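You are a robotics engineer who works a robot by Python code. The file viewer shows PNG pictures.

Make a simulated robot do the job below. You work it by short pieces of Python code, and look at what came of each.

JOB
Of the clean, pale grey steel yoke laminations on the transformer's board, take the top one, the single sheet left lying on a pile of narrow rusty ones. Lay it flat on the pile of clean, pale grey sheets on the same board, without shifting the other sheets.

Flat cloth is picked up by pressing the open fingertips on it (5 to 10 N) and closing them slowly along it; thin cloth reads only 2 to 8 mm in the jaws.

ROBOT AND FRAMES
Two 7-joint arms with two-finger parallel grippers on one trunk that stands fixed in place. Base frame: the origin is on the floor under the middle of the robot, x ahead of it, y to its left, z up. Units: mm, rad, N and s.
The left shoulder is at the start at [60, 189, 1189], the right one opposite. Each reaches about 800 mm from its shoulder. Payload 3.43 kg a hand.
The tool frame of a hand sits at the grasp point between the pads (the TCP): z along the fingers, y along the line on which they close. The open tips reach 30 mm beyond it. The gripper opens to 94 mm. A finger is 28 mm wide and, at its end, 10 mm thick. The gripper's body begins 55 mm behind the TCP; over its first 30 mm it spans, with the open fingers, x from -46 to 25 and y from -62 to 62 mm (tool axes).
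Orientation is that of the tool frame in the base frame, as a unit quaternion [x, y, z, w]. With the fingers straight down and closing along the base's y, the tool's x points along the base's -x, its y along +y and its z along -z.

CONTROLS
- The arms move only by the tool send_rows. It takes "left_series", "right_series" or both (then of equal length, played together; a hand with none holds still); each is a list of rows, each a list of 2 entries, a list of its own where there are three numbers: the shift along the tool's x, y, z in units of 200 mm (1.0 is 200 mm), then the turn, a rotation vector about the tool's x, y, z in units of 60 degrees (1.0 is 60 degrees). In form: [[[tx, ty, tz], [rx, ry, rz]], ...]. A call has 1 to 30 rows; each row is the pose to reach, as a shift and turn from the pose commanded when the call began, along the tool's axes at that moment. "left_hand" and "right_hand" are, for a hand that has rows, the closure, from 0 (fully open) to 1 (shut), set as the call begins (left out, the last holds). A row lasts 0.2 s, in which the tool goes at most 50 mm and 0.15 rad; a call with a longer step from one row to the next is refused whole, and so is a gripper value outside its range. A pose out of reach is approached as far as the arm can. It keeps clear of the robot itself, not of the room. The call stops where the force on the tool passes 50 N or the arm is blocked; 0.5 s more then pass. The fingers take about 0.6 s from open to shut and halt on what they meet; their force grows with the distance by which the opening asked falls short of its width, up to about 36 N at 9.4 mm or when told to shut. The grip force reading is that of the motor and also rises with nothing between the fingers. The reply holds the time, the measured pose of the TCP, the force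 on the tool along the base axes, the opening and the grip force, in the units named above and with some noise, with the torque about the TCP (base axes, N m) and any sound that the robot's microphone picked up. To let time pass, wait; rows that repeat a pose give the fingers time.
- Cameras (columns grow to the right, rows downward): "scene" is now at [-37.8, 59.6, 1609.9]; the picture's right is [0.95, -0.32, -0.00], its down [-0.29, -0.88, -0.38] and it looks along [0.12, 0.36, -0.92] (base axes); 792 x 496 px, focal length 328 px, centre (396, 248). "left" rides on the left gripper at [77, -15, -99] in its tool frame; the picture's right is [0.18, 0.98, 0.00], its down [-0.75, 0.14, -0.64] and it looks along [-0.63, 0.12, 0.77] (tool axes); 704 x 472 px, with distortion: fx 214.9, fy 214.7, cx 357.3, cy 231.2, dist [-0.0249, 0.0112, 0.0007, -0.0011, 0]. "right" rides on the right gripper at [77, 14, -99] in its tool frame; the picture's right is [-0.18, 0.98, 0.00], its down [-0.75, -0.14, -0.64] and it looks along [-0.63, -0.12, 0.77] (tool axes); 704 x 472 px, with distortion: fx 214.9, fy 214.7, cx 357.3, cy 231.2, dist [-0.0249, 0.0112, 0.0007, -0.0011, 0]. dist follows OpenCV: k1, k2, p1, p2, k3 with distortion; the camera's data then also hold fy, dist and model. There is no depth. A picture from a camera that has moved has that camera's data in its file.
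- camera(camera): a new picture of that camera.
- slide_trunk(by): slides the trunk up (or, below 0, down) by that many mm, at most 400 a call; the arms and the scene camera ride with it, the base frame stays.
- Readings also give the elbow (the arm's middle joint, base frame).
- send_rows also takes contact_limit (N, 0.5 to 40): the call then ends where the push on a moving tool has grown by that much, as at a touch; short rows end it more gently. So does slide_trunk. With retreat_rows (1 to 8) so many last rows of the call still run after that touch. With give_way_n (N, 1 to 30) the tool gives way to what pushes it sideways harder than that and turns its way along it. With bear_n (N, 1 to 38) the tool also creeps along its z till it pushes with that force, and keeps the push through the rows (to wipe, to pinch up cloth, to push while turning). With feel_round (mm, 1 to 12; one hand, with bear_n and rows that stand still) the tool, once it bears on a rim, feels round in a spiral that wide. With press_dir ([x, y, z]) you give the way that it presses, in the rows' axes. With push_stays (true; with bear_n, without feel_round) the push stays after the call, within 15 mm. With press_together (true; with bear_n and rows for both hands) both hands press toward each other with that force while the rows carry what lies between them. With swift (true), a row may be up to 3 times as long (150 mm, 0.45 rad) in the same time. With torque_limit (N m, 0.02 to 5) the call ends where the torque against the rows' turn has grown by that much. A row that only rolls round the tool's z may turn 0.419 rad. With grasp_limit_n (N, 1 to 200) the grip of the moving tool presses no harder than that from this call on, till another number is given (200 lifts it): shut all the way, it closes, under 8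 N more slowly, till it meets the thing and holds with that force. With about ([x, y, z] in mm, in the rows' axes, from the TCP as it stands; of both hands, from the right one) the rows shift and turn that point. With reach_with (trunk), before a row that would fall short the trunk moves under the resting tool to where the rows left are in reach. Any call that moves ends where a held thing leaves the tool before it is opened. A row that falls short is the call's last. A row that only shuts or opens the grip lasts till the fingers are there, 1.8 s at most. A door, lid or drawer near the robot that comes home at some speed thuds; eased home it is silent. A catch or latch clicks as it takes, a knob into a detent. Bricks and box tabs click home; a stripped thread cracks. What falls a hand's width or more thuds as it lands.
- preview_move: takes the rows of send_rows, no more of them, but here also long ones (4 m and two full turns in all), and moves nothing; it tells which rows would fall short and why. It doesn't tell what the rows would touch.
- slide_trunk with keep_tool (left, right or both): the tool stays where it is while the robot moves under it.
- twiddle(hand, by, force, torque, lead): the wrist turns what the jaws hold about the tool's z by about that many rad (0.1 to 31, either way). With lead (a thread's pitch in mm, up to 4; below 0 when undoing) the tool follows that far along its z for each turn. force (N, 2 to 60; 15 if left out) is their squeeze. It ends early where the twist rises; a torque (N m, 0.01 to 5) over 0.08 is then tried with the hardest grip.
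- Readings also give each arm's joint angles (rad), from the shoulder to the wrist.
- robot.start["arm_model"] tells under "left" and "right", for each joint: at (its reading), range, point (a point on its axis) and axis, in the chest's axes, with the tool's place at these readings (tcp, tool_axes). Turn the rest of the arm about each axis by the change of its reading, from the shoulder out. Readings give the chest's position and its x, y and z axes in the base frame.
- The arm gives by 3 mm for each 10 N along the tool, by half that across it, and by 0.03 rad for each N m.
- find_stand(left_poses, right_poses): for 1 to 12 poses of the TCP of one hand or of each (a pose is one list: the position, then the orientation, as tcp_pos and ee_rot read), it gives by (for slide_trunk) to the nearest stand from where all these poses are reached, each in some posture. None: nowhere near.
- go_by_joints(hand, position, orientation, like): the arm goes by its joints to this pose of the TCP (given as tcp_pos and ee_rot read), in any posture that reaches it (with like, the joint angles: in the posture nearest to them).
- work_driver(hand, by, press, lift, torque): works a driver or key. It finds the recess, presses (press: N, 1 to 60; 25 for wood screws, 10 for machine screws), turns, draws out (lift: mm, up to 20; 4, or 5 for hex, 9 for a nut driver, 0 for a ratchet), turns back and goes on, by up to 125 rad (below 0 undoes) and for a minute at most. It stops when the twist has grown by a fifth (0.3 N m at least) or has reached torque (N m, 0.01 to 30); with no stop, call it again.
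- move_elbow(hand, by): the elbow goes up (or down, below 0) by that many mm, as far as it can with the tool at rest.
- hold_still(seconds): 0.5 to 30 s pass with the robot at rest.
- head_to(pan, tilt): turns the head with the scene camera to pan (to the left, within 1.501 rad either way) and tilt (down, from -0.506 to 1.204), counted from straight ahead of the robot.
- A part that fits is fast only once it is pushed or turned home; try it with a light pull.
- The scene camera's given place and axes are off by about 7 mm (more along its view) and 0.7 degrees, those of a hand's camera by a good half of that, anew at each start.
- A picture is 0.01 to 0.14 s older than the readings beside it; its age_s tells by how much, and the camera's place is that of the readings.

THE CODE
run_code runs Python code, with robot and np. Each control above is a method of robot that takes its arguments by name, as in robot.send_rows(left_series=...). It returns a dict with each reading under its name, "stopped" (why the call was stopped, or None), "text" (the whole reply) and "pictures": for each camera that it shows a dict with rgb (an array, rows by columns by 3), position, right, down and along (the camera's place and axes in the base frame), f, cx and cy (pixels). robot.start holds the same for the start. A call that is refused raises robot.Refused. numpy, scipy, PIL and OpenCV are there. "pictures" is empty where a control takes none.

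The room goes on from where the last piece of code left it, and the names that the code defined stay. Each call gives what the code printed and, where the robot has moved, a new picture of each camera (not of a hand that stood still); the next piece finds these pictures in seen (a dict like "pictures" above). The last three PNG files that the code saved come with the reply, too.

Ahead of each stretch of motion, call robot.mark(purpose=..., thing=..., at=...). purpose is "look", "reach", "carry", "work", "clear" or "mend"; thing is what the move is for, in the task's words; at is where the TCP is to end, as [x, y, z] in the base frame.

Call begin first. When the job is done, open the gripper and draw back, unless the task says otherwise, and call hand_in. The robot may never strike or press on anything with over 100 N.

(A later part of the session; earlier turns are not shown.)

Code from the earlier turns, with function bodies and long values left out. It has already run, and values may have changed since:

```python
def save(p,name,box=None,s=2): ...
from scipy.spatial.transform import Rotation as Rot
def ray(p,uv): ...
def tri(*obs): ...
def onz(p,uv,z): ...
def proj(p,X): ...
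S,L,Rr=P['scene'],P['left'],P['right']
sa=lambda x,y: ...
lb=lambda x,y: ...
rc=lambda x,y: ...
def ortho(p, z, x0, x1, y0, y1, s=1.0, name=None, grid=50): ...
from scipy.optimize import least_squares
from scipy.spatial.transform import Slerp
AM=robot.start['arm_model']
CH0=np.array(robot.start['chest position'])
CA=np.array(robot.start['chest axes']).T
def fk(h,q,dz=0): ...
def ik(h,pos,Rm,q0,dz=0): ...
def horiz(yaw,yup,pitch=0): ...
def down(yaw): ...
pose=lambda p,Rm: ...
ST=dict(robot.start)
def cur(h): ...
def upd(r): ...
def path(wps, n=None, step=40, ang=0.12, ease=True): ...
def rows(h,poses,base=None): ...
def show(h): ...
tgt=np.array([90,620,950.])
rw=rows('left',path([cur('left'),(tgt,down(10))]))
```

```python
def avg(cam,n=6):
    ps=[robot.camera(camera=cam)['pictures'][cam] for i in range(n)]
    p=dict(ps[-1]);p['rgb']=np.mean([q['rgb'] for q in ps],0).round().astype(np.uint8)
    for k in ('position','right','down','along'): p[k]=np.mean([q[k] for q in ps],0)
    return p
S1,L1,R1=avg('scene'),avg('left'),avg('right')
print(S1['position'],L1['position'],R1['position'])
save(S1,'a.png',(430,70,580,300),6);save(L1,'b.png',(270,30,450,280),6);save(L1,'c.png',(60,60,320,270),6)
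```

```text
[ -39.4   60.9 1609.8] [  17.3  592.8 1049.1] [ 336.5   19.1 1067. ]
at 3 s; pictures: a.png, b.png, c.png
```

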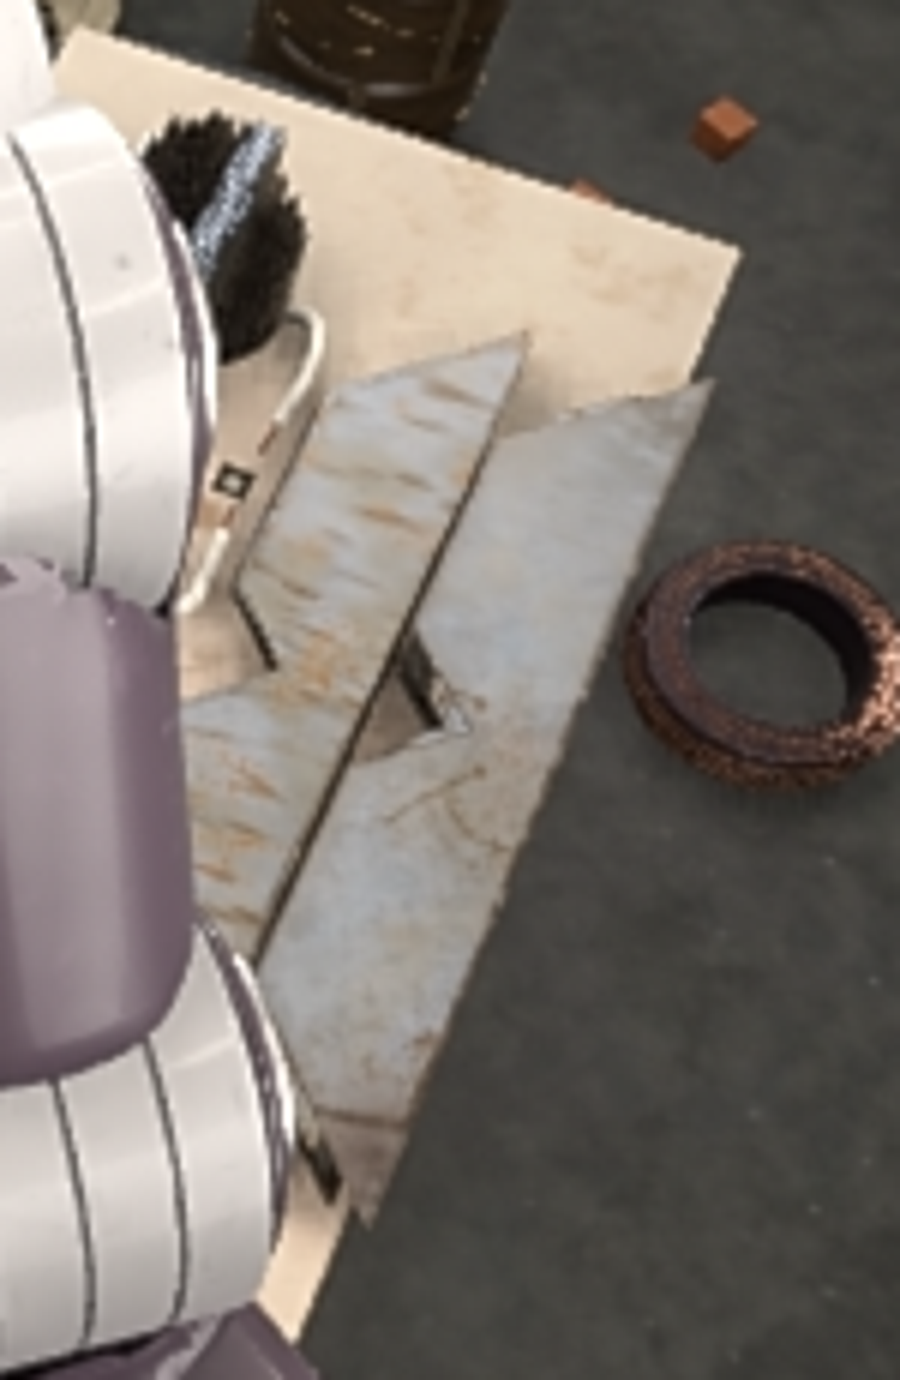

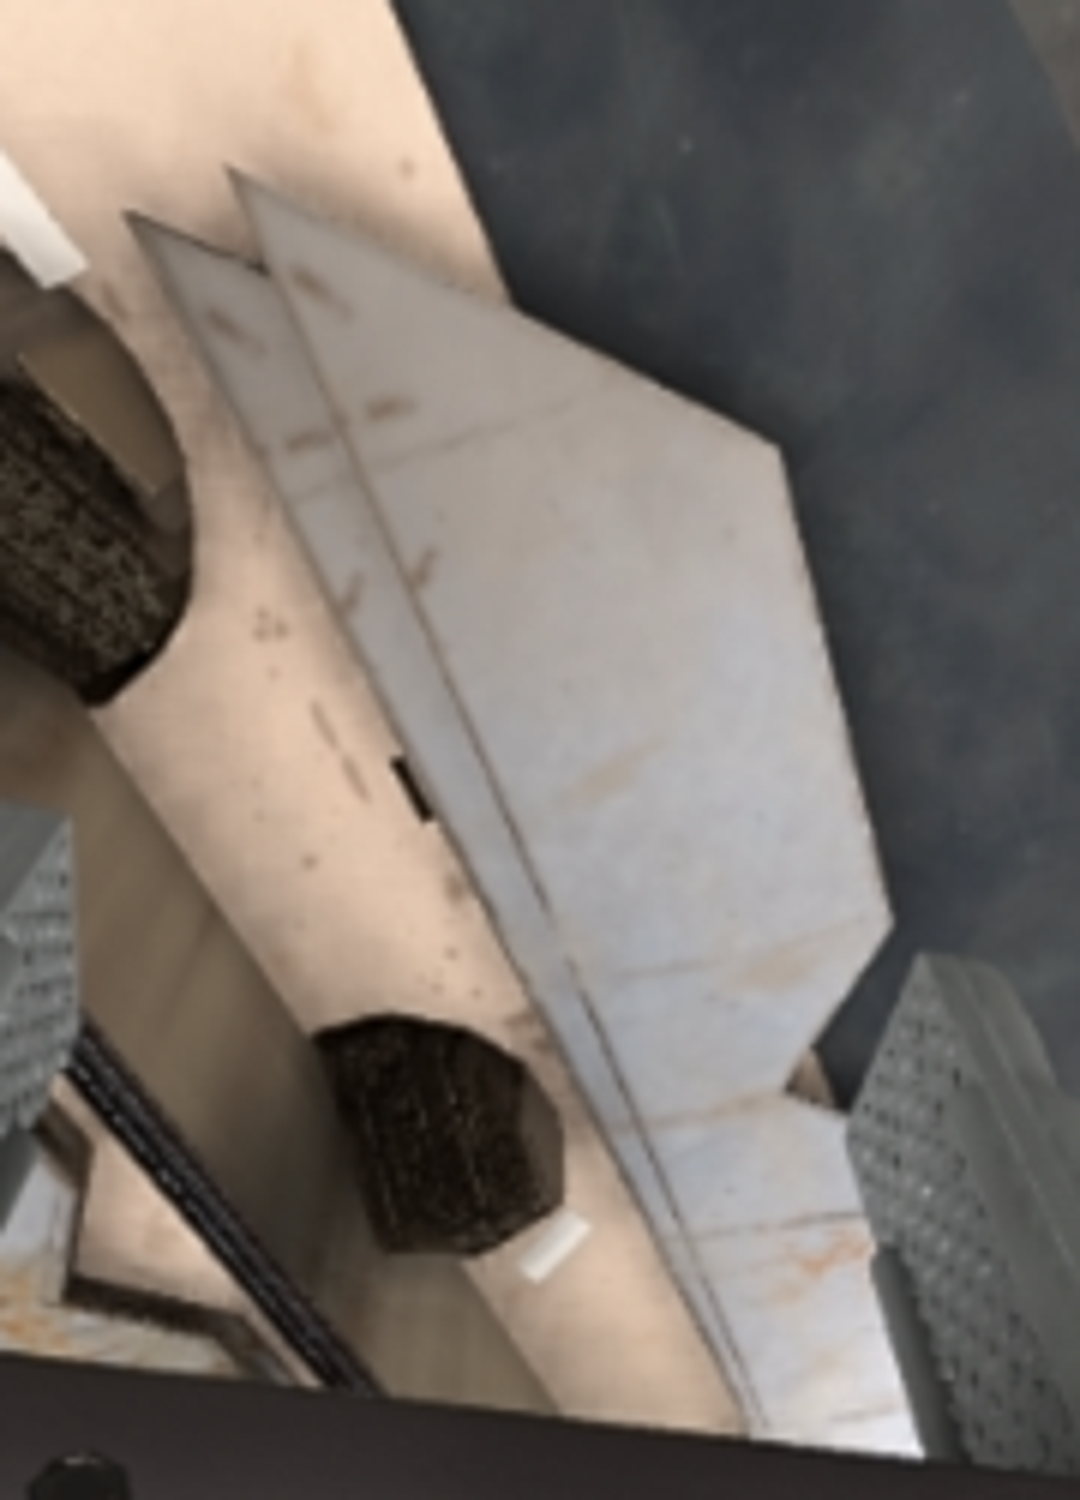

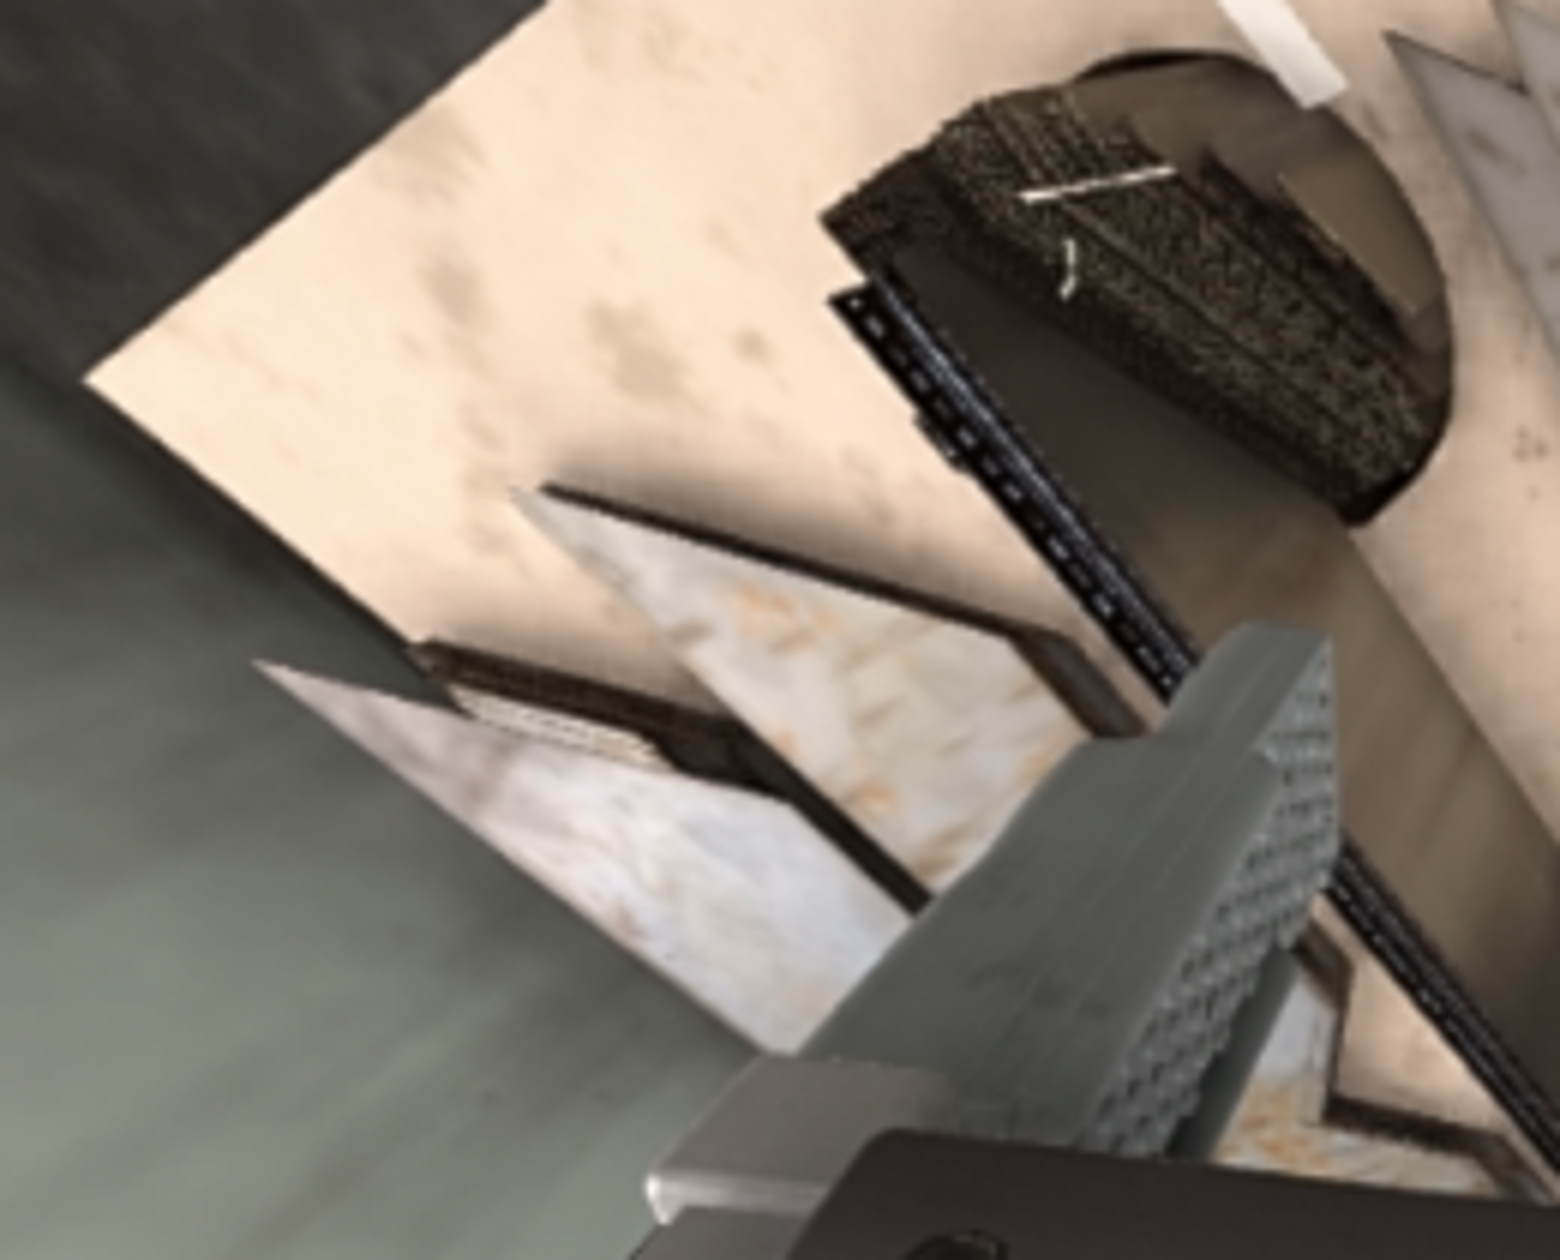

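```python
def saveg(p,name,box,s,g=0.6):
    q=dict(p);q['rgb']=(255*(p['rgb']/255.)**g).astype(np.uint8);save(q,name,box,s)
saveg(L,'a.png',(560,0,704,220),7,.75);save(R1,'b.png',(540,0,704,240),6);saveg(L,'c.png',(195,0,345,90),10,.8)
f=lambda x0,y0,s:(lambda x,y:(x0+x/s-.5,y0+y/s-.5))
s1=f(430,70,6);l1b=f(270,30,6);l1c=f(60,60,6)
print('A tip',tri((L1,l1c(250,660)),(L,lb(76,21))))
print('A corner',tri((L1,l1c(790,803)),(L,lb(452,107))))
print('B notch',tri((L1,l1c(1322,1120)),(L,lb(763,420))))
print('C rust',tri((L1,l1b(815,1263)),(L,lb(1395,272))))
print('C notch far',tri((S,sa(312,362)),(L,lb(1572,45))))
print('C notch',tri((L1,l1b(783,1092)),(L,lb(1508,28))))
print('C tip',tri((L1,l1b(228,163)),(S,sa(210,708))))
print('C corner',tri((L1,l1b(780,447)),(S,sa(168,563))))
print('C2 tip',tri((L1,l1b(124,211)),(S,sa(238,725))))
```

```text
A tip (array([312.4, 233.1, 704.8]), [3.2, 3.2])
A corner (array([309.9, 371. , 703.8]), [3.5, 3.5])
B notch (array([401.4, 543.2, 692.4]), [2.4, 2.4])
C rust (array([285.4, 806.8, 688.9]), [1.9, 1.9])
C notch far (array([220.1, 825.5, 684.8]), [23.4, 23.4])
C notch (array([219.3, 758.6, 691.5]), [0.8, 0.8])
C tip (array([ 41.5, 535.7, 710.7]), [0.5, 0.5])
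C corner (array([ 46. , 662. , 727.4]), [0.6, 0.6])
C2 tip (array([ 57.6, 516.3, 707.7]), [0.1, 0.1])
at 3 s; pictures: a.png, b.png, c.png
```

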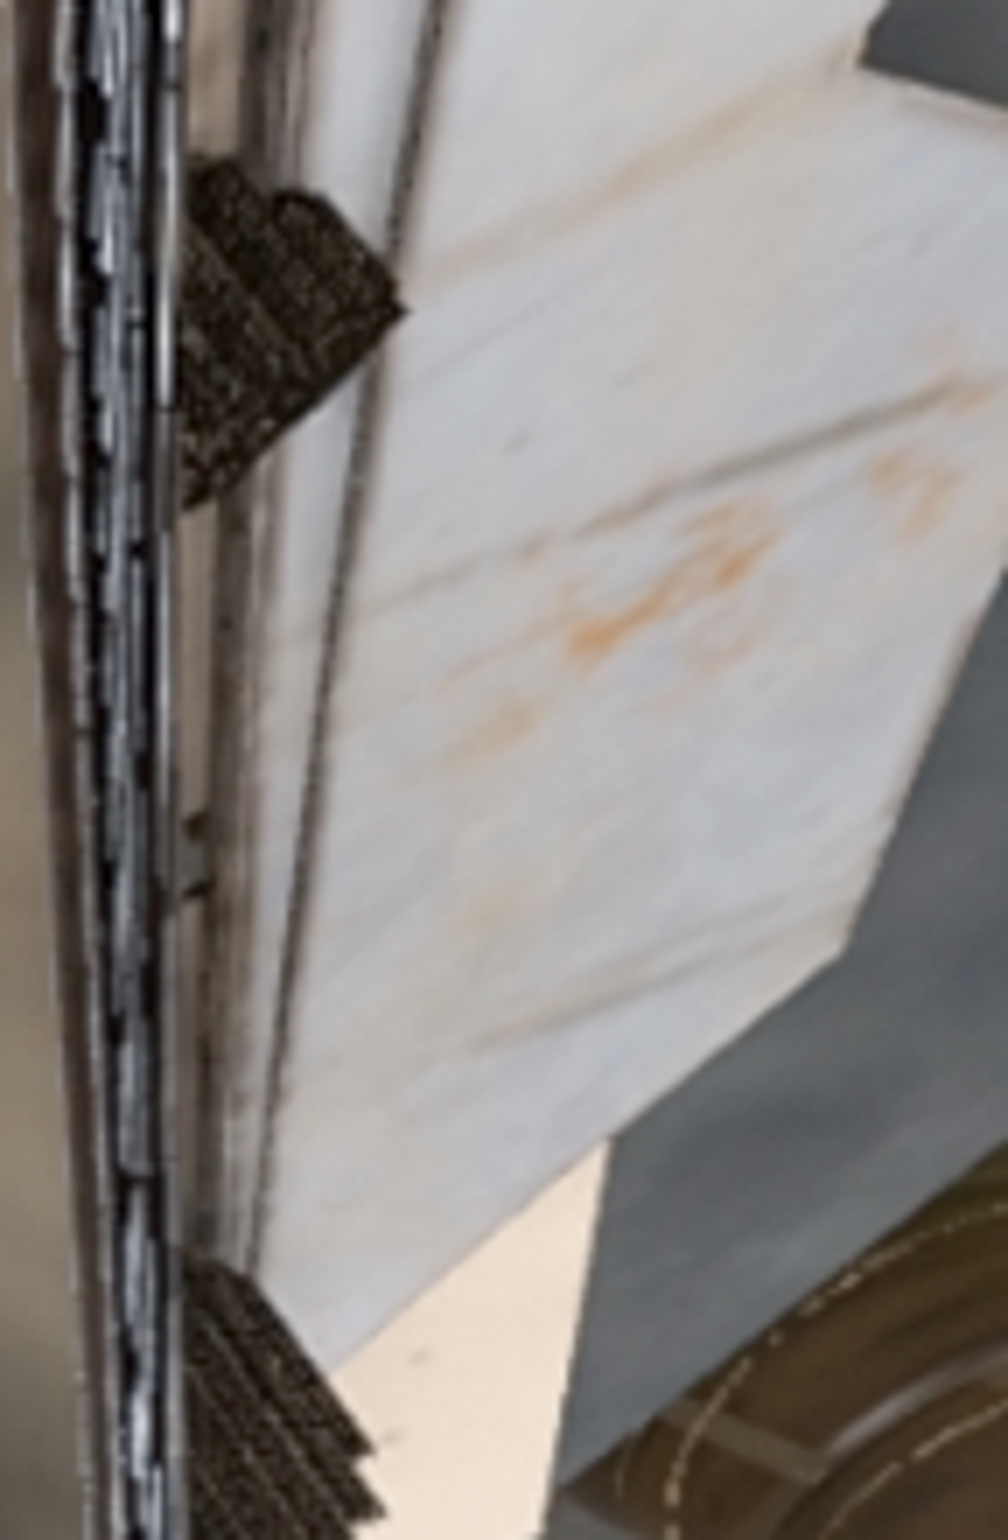

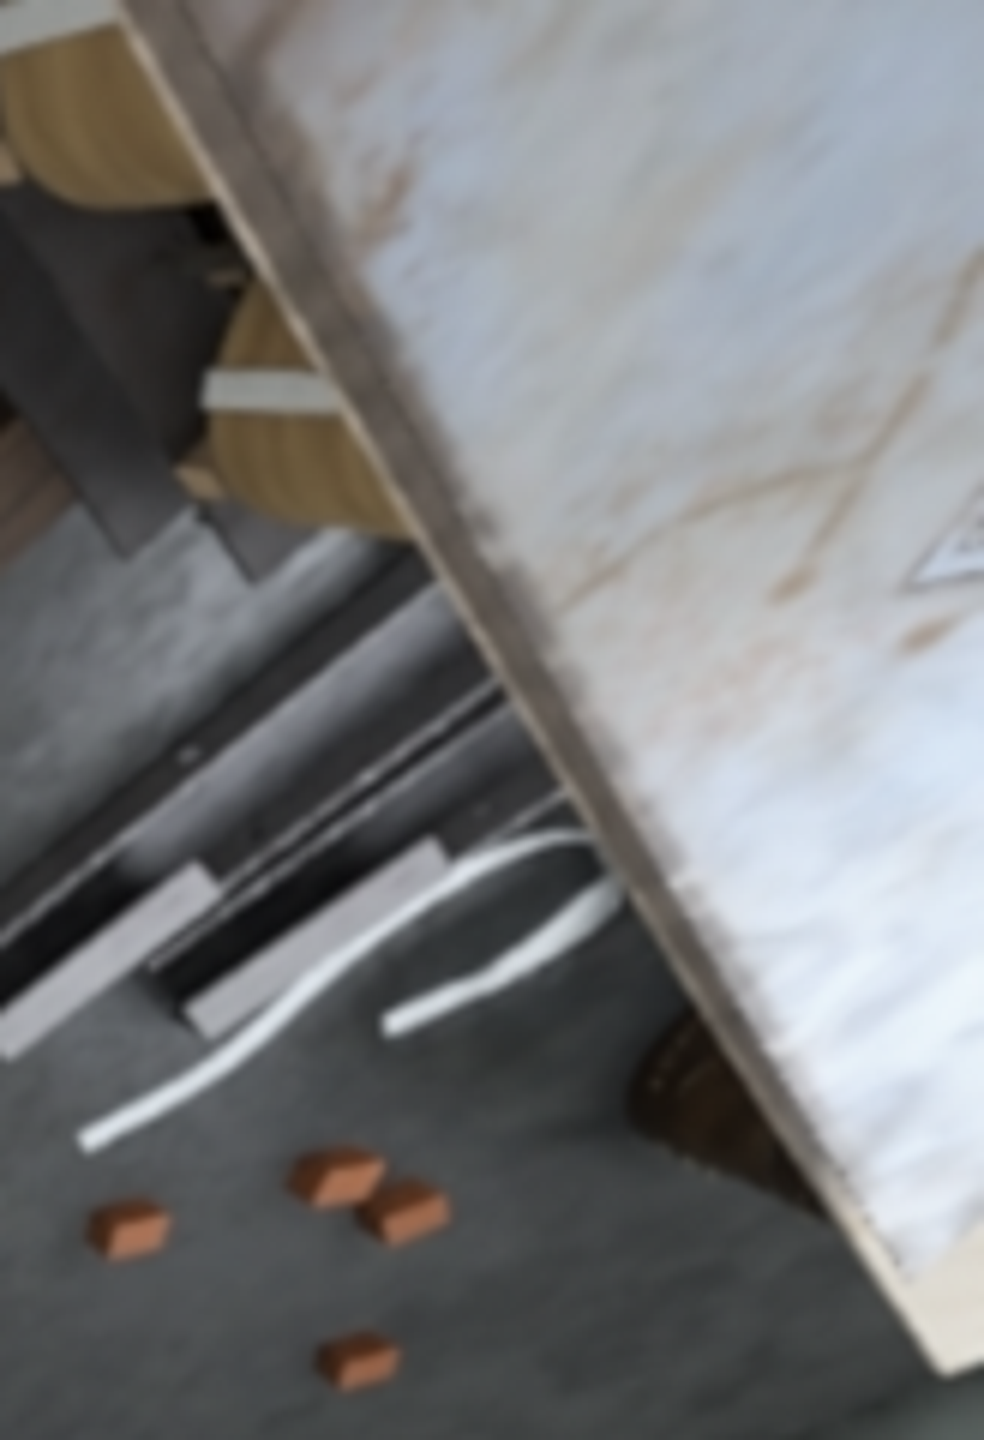

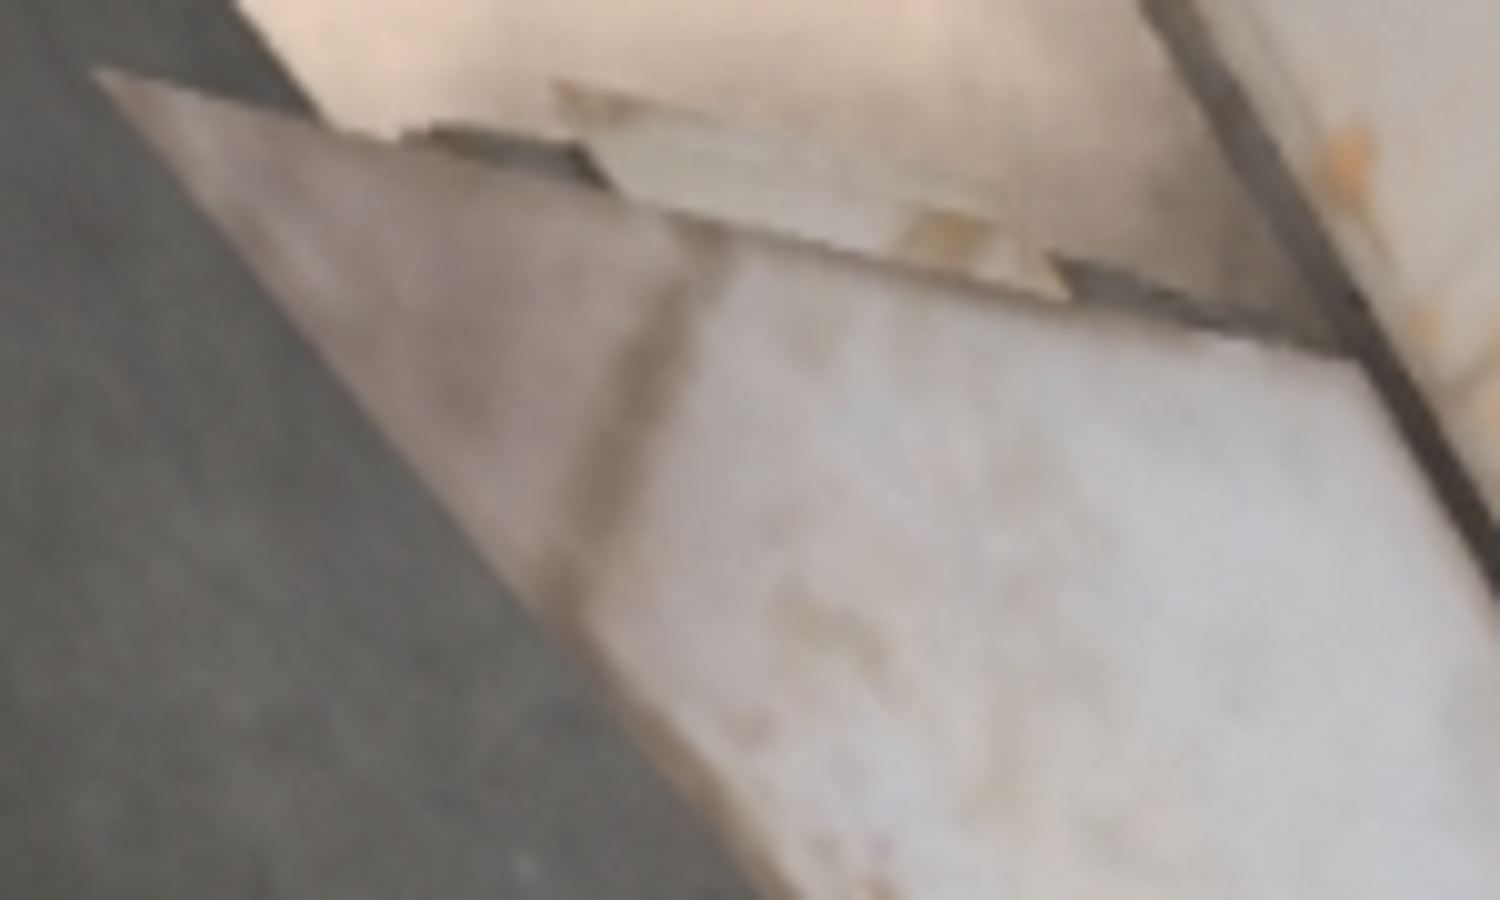

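```python
r1=f(540,0,6);lc=f(195,0,10);la=f(560,0,7)
V={'S':('scene',S),'S1':('scene',S1),'L':('left',L),'L1':('left',L1),'R1':('right',R1)}
OB={
'b_fl':('b',{'S':sa(490,140),'S1':s1(75,27),'L':lb(1372,658)}),
'b_fr':('b',{'S1':s1(742,248),'R1':r1(945,1372)}),
'b_nl':('b',{'S':sa(107,780)}),
'b_nr':('b',{'L1':l1c(82,378)}),
'b_sq':('b',{'S1':s1(233,482),'L':lb(941,512)}),
'a_tip':('a',{'S1':s1(368,1232),'L':lc(90,68),'L1':l1c(249,659)}),
'a_cor':('a',{'L':lc(1360,360),'L1':l1c(790,803)}),
'a_apex':('a',{'L':lb(595,540),'R1':r1(905,590),'S1':s1(472,735)}),
'a_ftip':('a',{'S1':s1(718,378),'R1':r1(912,1280)}),
'a_mark':('a',{'L':lb(556,520),'R1':r1(795,585),'S1':s1(478,772)}),
'B_apex':('B',{'L':lb(763,420),'L1':l1c(1322,1120),'S1':s1(275,670)}),
'B_tip':('B',{'L1':l1c(508,487)}),
'B_ftip':('B',{'S1':s1(527,330)}),
'c_tip':('c',{'L1':l1b(228,163),'S':sa(210,708)}),
'c_cor':('c',{'L1':l1b(780,447),'S':sa(168,563)}),
'c_n1':('c',{'L1':l1b(893,922),'S':sa(254,440)}),
'c_apex':('c',{'L1':l1b(783,1092),'L':la(858,66),'S':sa(328,422)}),
'c_n2':('c',{'S':sa(312,362)}),
'c_fcor':('c',{'S':sa(388,257),'L':la(847,952)}),
'c_rust':('c',{'L1':l1b(812,1267),'L':la(590,642)}),
'c2_tip':('c',{'L1':l1b(124,211),'S':sa(238,725)}),
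}
def corr(p,c):
    Rc=np.c_[p['right'],p['down'],p['along']];q=dict(p)
    q['position']=np.array(p['position'])+Rc@c[:3];R2=Rc@Rot.from_rotvec(c[3:]).as_matrix()
    q['right'],q['down'],q['along']=R2.T;return q
def BA(V,OB,verbose=True):
    cams=['scene','left','right'];planes=sorted({o[0] for o in OB.values()});names=list(OB);vs=list(V)
    x0=[np.zeros(18),np.full(len(planes),695.)]
    for n in names:
        k=list(OB[n][1])[0];x0.append(onz(V[k][1],OB[n][1][k],695)[:2])
    x0.append(np.zeros(6*len(vs)));x0=np.concatenate(x0);npl=len(planes);o=18+npl+2*len(names)
    def un(x):
        C={c:x[6*i:6*i+6] for i,c in enumerate(cams)};Z=dict(zip(planes,x[18:18+npl]))
        X={n:np.r_[x[18+npl+2*i:20+npl+2*i],Z[OB[n][0]]] for i,n in enumerate(names)}
        W={k:corr(V[k][1],C[V[k][0]]+x[o+6*i:o+6*i+6]) for i,k in enumerate(vs)}
        return C,Z,X,W
    def res(x):
        C,Z,X,W=un(x);r=[]
        for n in names:
            for k,uv in OB[n][1].items(): r+=list((proj(W[k],X[n])-uv)/0.6)
        for c in cams:
            s=1 if c=='scene' else .6
            r+=list(C[c][:3]/(5*s))+list(C[c][3:]/(0.009*s))
        r+=list((x[o:].reshape(-1,6)/[.5,.5,.5,.0015,.0015,.0015]).ravel())
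        return np.array(r)
    s=least_squares(res,x0,loss='soft_l1',f_scale=2,x_scale='jac');C,Z,X,W=un(s.x)
    if verbose:
        print(C,Z,'sd z',np.sqrt(np.diag(np.linalg.inv(s.jac.T@s.jac)))[18:18+npl])
        for n in names: print(n,X[n].round(1),{k:(proj(W[k],X[n])-uv).round(1).tolist() for k,uv in OB[n][1].items()})
    return C,Z,X,W
C,Z,X,W=BA(V,OB)
ortho(W['S1'],Z['a'],200,780,150,750,2,'a.png');ortho(W['L1'],Z['c'],-80,500,400,1000,2,'b.png');ortho(W['L'],Z['a'],200,780,150,750,2,'c.png')
```

```text
{'scene': array([ 3.444, -1.544,  1.33 , -0.015,  0.   ,  0.003]), 'left': array([ 5.149, -0.396, -1.584, -0.   , -0.014,  0.003]), 'right': array([-3.836, -0.592,  0.436, -0.006, -0.   ,  0.003])} {'B': np.float64(696.4466812204979), 'a': np.float64(708.9813978158417), 'b': np.float64(675.1811846107104), 'c': np.float64(688.4987617246387)} sd z [3.698 3.35  4.784 3.355]
b_fl [ 480.  1040.3  675.2] {'S': [-0.1, -0.2], 'S1': [-0.1, -0.1], 'L': [-0.2, -0.1]}
b_fr [797.4 738.  675.2] {'S1': [-0.3, 0.3], 'R1': [0.1, 0.4]}
b_nl [-51.2 503.5 675.2] {'S': [-0.0, -0.0]}
b_nr [255.3 188.1 675.2] {'L1': [-0.0, -0.0]}
b_sq [435.3 676.9 675.2] {'S1': [-0.0, 0.2], 'L': [0.1, 0.1]}
a_tip [307.6 232.5 709. ] {'S1': [0.1, 0.3], 'L': [0.3, -0.0], 'L1': [-0.2, -0.0]}
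a_cor [306.6 371.6 709. ] {'L': [0.2, -0.0], 'L1': [-0.4, 0.1]}
a_apex [475.2 468.1 709. ] {'L': [0.0, -0.2], 'R1': [-0.2, -0.1], 'S1': [-0.0, -0.9]}
a_ftip [708.4 633.  709. ] {'S1': [-0.2, 0.2], 'R1': [0.1, 0.3]}
a_mark [468.2 444.1 709. ] {'L': [-0.0, 0.3], 'R1': [-0.1, -0.4], 'S1': [0.3, -0.1]}
B_apex [399.1 541.1 696.4] {'L': [0.2, -0.0], 'L1': [-0.1, -0.2], 'S1': [0.5, 0.0]}
B_tip [234.9 304.6 696.4] {'L1': [-0.0, -0.0]}
B_ftip [630.8 708.6 696.4] {'S1': [0.0, -0.0]}
c_tip [ 41.2 531.8 688.5] {'L1': [-0.1, 0.1], 'S': [-0.3, -0.1]}
c_cor [ 49.  670.6 688.5] {'L1': [-0.1, -0.1], 'S': [0.1, -0.3]}
c_n1 [152.8 762.3 688.5] {'L1': [0.2, 0.1], 'S': [0.2, 0.5]}
c_apex [221.4 761.1 688.5] {'L1': [0.9, 0.2], 'L': [-0.3, -0.3], 'S': [0.7, 0.0]}
c_n2 [226.7 827.9 688.5] {'S': [-0.0, 0.0]}
c_fcor [329.4 918.2 688.5] {'S': [-0.3, 0.4], 'L': [0.0, 0.2]}
c_rust [289.3 805.3 688.5] {'L1': [-0.3, -0.4], 'L': [0.2, 0.2]}
c2_tip [ 57.5 511.4 688.5] {'L1': [-0.2, 0.1], 'S': [-0.4, -0.3]}
at 3 s; pictures: a.png, b.png, c.png
```

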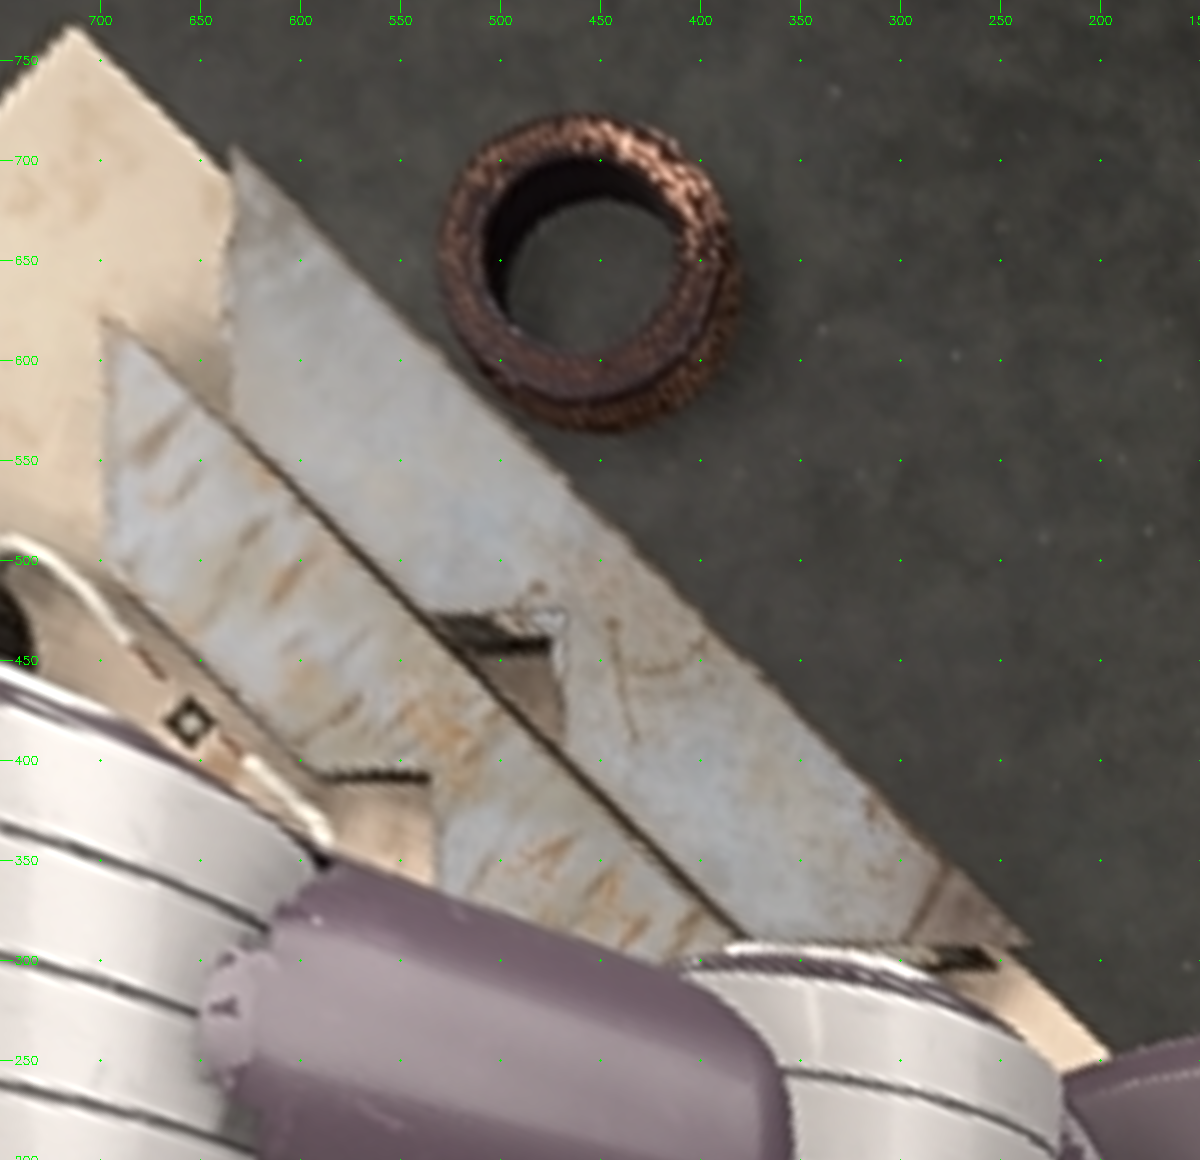

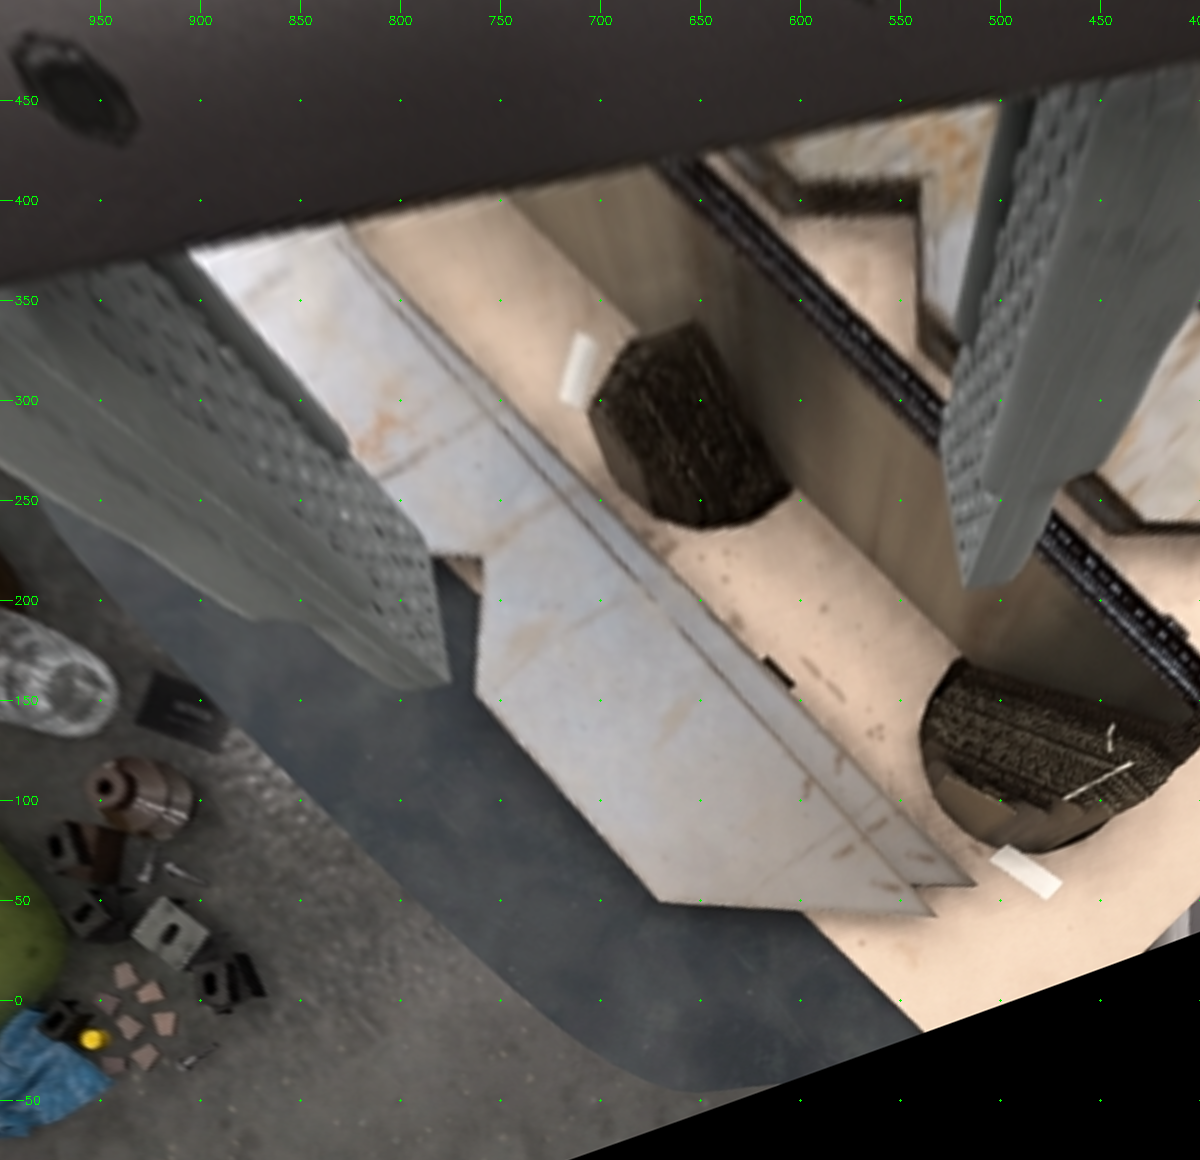

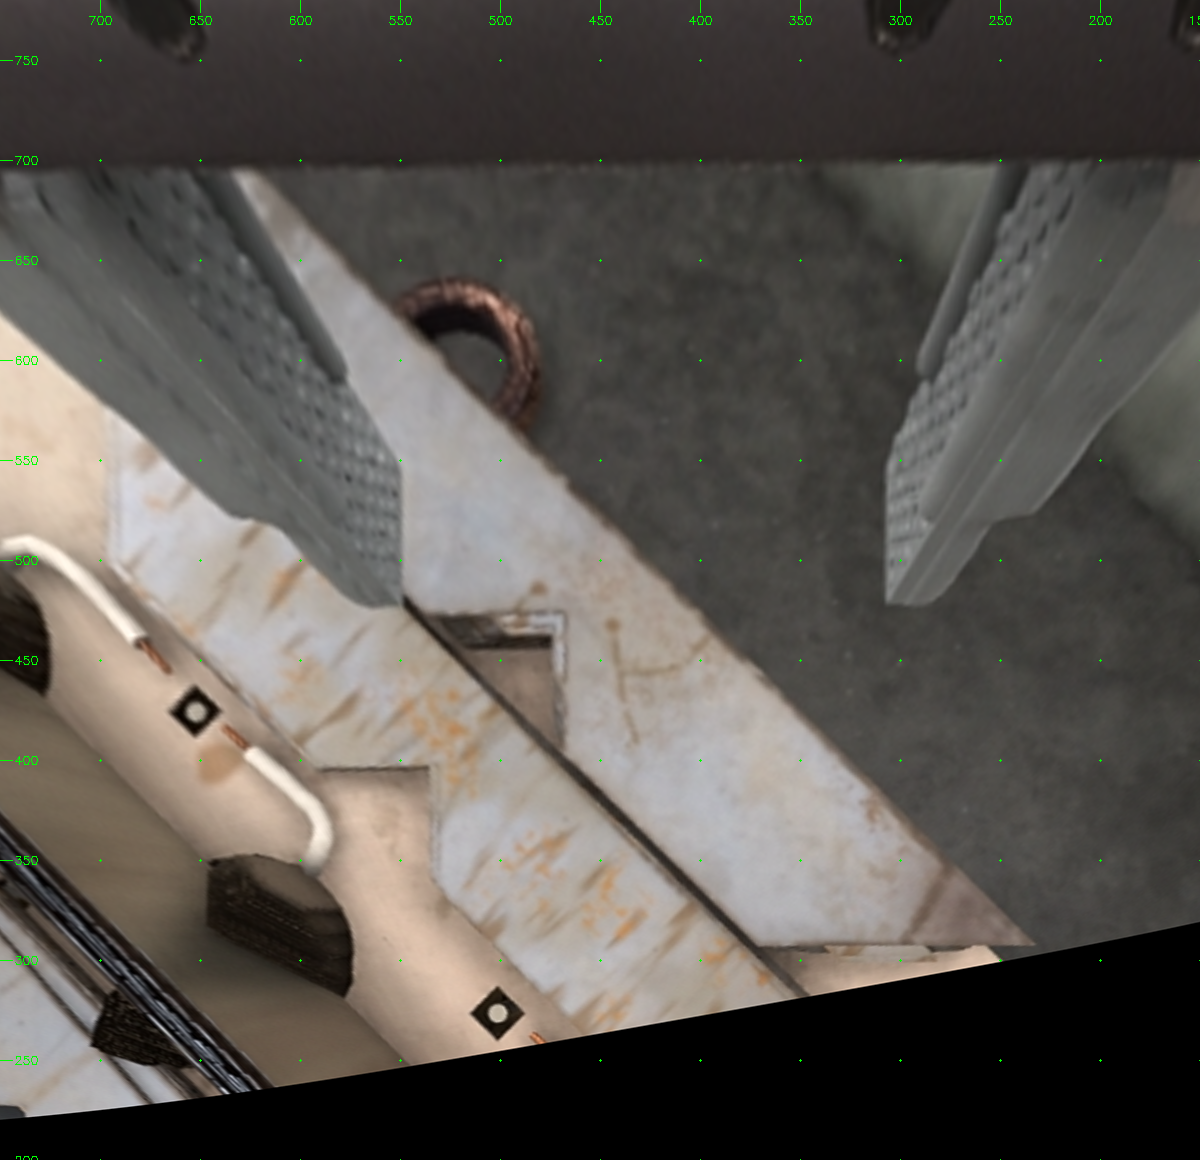

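```python
uv_=lambda p:np.array([(p[0]+p[1])/2**.5,(p[1]-p[0])/2**.5,p[2]]).round(1)
xy_=lambda u,v,z:np.array([(u-v)/2**.5,(u+v)/2**.5,z])
t=tri((W['S1'],s1(268,128)),(W['L'],lb(1200,738)));print('yoke far top',t,uv_(t[0]))
t=tri((W['L1'],l1c(410,650)),(W['L'],lc(395,135)));print('low pile tip top',t,uv_(t[0]))
print('low pile tip bottom',uv_(onz(W['L1'],l1c(425,640),675)),uv_(onz(W['L'],lc(430,122),675)),uv_(onz(W['S1'],s1(328,1207),675)))
t=tri((W['L1'],l1c(462,708)),(W['L'],lc(553,82)));print('narrow tip',t,uv_(t[0]))
t=tri((W['L1'],l1b(385,1252)),(W['L'],la(225,160)));print('mid limb',t,uv_(t[0]))
for z in (700,720,740): print('mid limb outer',uv_(onz(W['L'],la(408,312),z)),uv_(onz(W['L1'],l1b(470,1255),z)))
qL,e=ik('left',np.array([150,600,940]),horiz(3,1),[1.8,1.0,.5,1.2,-1.5,-1.6,-1],0);print(qL,e)
qR,e=ik('right',np.array([470,270,1000]),horiz(90,-1),[-.6,.8,.6,1.,-1.,-1.1,-1],0);print(qR,e)
for h,q in (('left',qL),('right',qR)):
    q0=np.array(ST[h+'_joint angles'])
    print(h,[fk(h,q0+(q-q0)*s)[0].round() for s in (0,.25,.5,.75,1)])
for dz in (-130,-260): print(ik('left',np.array([150,600,940]),horiz(3,1),qL,dz))
print(ik('left',np.array([260,537,890]),horiz(0,1),qL,-260),ik('right',np.array([385,480,890]),horiz(80,-1),qR,-260),ik('right',np.array([470,377,709]),horiz(90,-1),qR,-260))
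```

```text
yoke far top (array([498.6, 826.2, 778.4]), [1.0, 1.0]) [936.8 231.6 778.4]
low pile tip top (array([306.5, 254.8, 686.4]), [0.5, 0.5]) [396.9 -36.6 686.4]
low pile tip bottom [396.3 -42.6 675. ] [394.4 -35.5 675. ] [399.6 -34.7 675. ]
narrow tip (array([301. , 285.3, 712.1]), [2.5, 2.5]) [414.6 -11.1 712.1]
mid limb (array([261.5, 631. , 764.3]), [11.5, 11.5]) [631.1 261.3 764.3]
mid limb outer [684.8 323.4 700. ] [707.  254.9 700. ]
mid limb outer [674.8 308.3 720. ] [691.3 263.8 720. ]
mid limb outer [664.9 293.3 740. ] [675.6 272.8 740. ]
[ 1.848  1.197  0.542  1.079 -1.784 -1.642 -1.255] 0.00047119522213688207
[-0.555  1.142  0.558  0.819 -1.104 -1.258 -1.023] 0.0009197166569554145
left [array([ 88., 616., 949.]), array([ 48., 723., 921.]), array([ 80., 768., 917.]), array([137., 719., 921.]), array([150., 600., 940.])]
right [array([412.,   1., 967.]), array([522.,  61., 953.]), array([574., 149., 967.]), array([551., 231., 988.]), array([ 470.,  270., 1000.])]
(array([ 1.848,  0.789,  0.552,  1.38 , -1.776, -1.662, -1.159]), np.float64(0.0007915238493728154))
(array([ 1.848,  0.497,  0.447,  1.54 , -1.749, -1.707, -0.925]), np.float64(0.0011792291602657058))
(array([ 1.583,  0.431,  0.568,  1.771, -1.582, -1.575, -1.198]), np.float64(0.0016505869388654829)) (array([-1.016,  1.05 ,  0.364,  0.69 , -0.666, -0.644, -1.009]), np.float64(0.0013252022641332176)) (array([-0.722,  1.755,  0.013,  0.406, -1.107, -0.995, -0.743]), np.float64(0.010021108283766234))
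at 3 s; pictures: none, as the robot has not moved
```

```python
def jpath(h,q,n,dz=0,end=None):
    q0=np.array(ST[h+'_joint angles']);p0,R0=cur(h);pf,Rf,_=fk(h,q0,dz)
    w=np.ones(n);w[0]=w[-1]=.35;w[1]=w[-2]=.75;t=np.cumsum(w)/w.sum();out=[]
    for s in t:
        p,R_,_=fk(h,q0+(q-q0)*s,dz);out.append((p+(1-s)*(p0-pf),Rot.from_matrix(R_).as_matrix()))
    return out
qR,e=ik('right',np.array([480,270,990]),horiz(90,-1),qR,0)
rl=rows('left',jpath('left',qL,22));rr=rows('right',jpath('right',qR,22))
pv=robot.preview_move(left_series=rl,right_series=rr)['text'];print(pv)
if pv.strip()=='every row is in reach':
    robot.mark(purpose='reach',thing='single pale grey lamination on the rusty pile',at=[480,270,990])
    r=upd(robot.send_rows(left_series=rl,right_series=rr,left_hand=0.45,right_hand=0.68));show('left');show('right')
```

```text
every row is in reach
Traceback (most recent call last):
  File "code10", line 13, in <module>
    r=upd(robot.send_rows(left_series=rl,right_series=rr,left_hand=0.45,right_hand=0.68));show('left');show('right')
          ~~~~~~~~~~~~~~~^^^^^^^^^^^^^^^^^^^^^^^^^^^^^^^^^^^^^^^^^^^^^^^^^^^^^^^^^^^^^^^
Refused: row 3 steps farther than a row can; nothing moved
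at 3 s; pictures: scene
```

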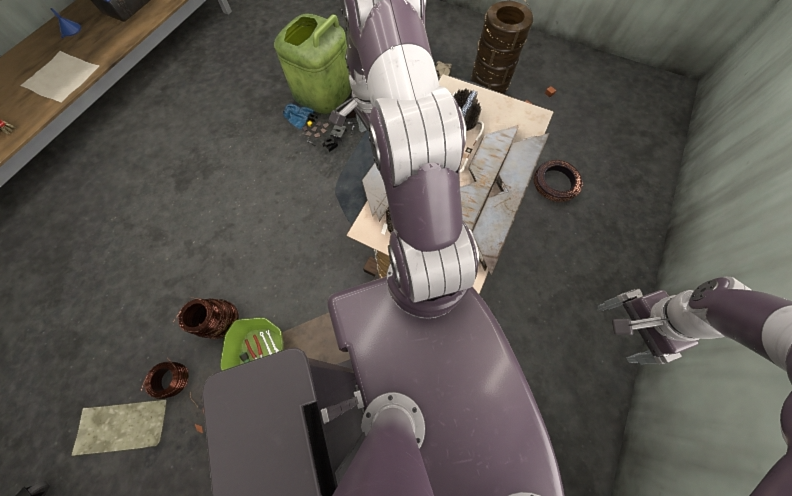

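```python
def steps(h,ps):
    ps=[cur(h)]+ps
    return np.array([[np.linalg.norm(b[0]-a[0]),Rot.from_matrix(a[1].T@b[1]).magnitude()] for a,b in zip(ps,ps[1:])])
for h,q in (('left',qL),('right',qR)):
    s=steps(h,jpath(h,q,22));print(h,s.max(0),s.sum(0))
pl=path([cur('left'),(np.array([150,600,940.]),horiz(3,1))],n=20);pr=path([cur('right'),(np.array([480,270,990.]),horiz(90,-1))],n=20)
print(steps('left',pl).max(0),steps('right',pr).max(0))
print(robot.preview_move(left_series=rows('left',pl))['text']);print(robot.preview_move(right_series=rows('right',pr))['text'])
```

```text
left [25.974  0.128] [381.834   2.449]
right [27.015  0.162] [419.578   3.17 ]
[3.467 0.119] [15.185  0.173]
left hand would fall short: row 9, 10, 11, 12, 13, 14, 15, 16, 17, 18, 19, 20 (row 9: joint 3, 7 at its end (1 is at the shoulder); short by 3.0 mm and 0.105 rad; another posture of the arm reaches the last pose; with reach_with the robot looks for a place from which the rows are in reach)
right hand would fall short: row 11, 12, 13, 14, 15, 16, 17, 18, 19, 20 (row 11: joint 3, 5 at its end (1 is at the shoulder); short by 14.0 mm and 0.175 rad; another posture of the arm reaches the last pose; with reach_with the robot looks for a place from which the rows are in reach)
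at 3 s; pictures: scene
```

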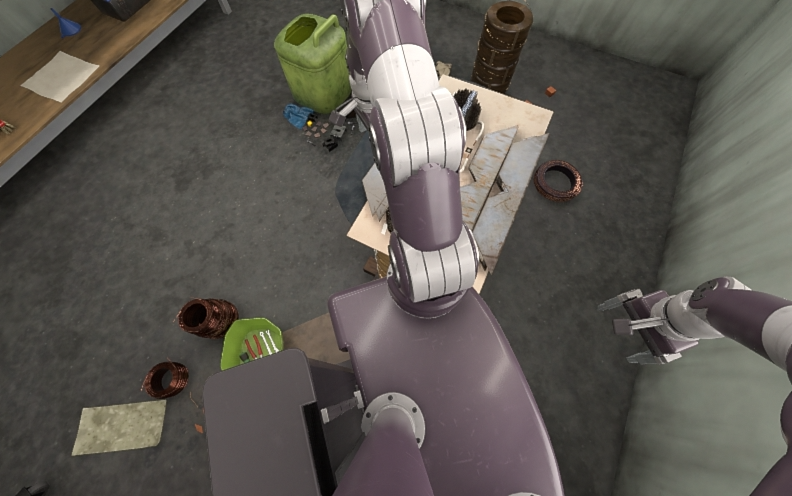

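```python
qR,e=ik('right',np.array([490,290,990]),horiz(86,-1),qR,0)
pl,pr=jpath('left',qL,25),jpath('right',qR,25);print(steps('right',pr).max(0),e)
rl=rows('left',pl);rr=rows('right',pr)
pv=robot.preview_move(left_series=rl,right_series=rr)['text'];print(pv)
if pv.strip()=='every row is in reach':
    robot.mark(purpose='reach',thing='single pale grey lamination on the rusty pile',at=[490,290,990])
    r=upd(robot.send_rows(left_series=rl,right_series=rr,left_hand=0.45,right_hand=0.68));show('left');show('right')
```

```text
[23.689  0.138] 0.00017547277813326255
every row is in reach
left pos [148.8 599.6 941.9] z [ 0.998  0.061 -0.003] y [ 0.003 -0.003  1.   ] F [0.2, -0.2, -0.6] T [0.0, -0.03, 0.01] w 51.1 ff 0.1 q [1.857, 1.264, 0.346, 1.269, -1.791, -1.627, -1.318] stopped None chest [0.8, 3.8, 1189.2]
right pos [488.6 289.9 990.1] z [ 0.069  0.998 -0.004] y [ 0.001 -0.004 -1.   ] F [0.3, 0.6, 0.7] T [-0.02, 0.02, 0.01] w 30.2 ff 0.0 q [-0.581, 1.197, 0.614, 0.627, -1.044, -1.168, -0.977] stopped None chest [0.8, 3.8, 1189.2]
at 9 s; pictures: scene, right, left
```

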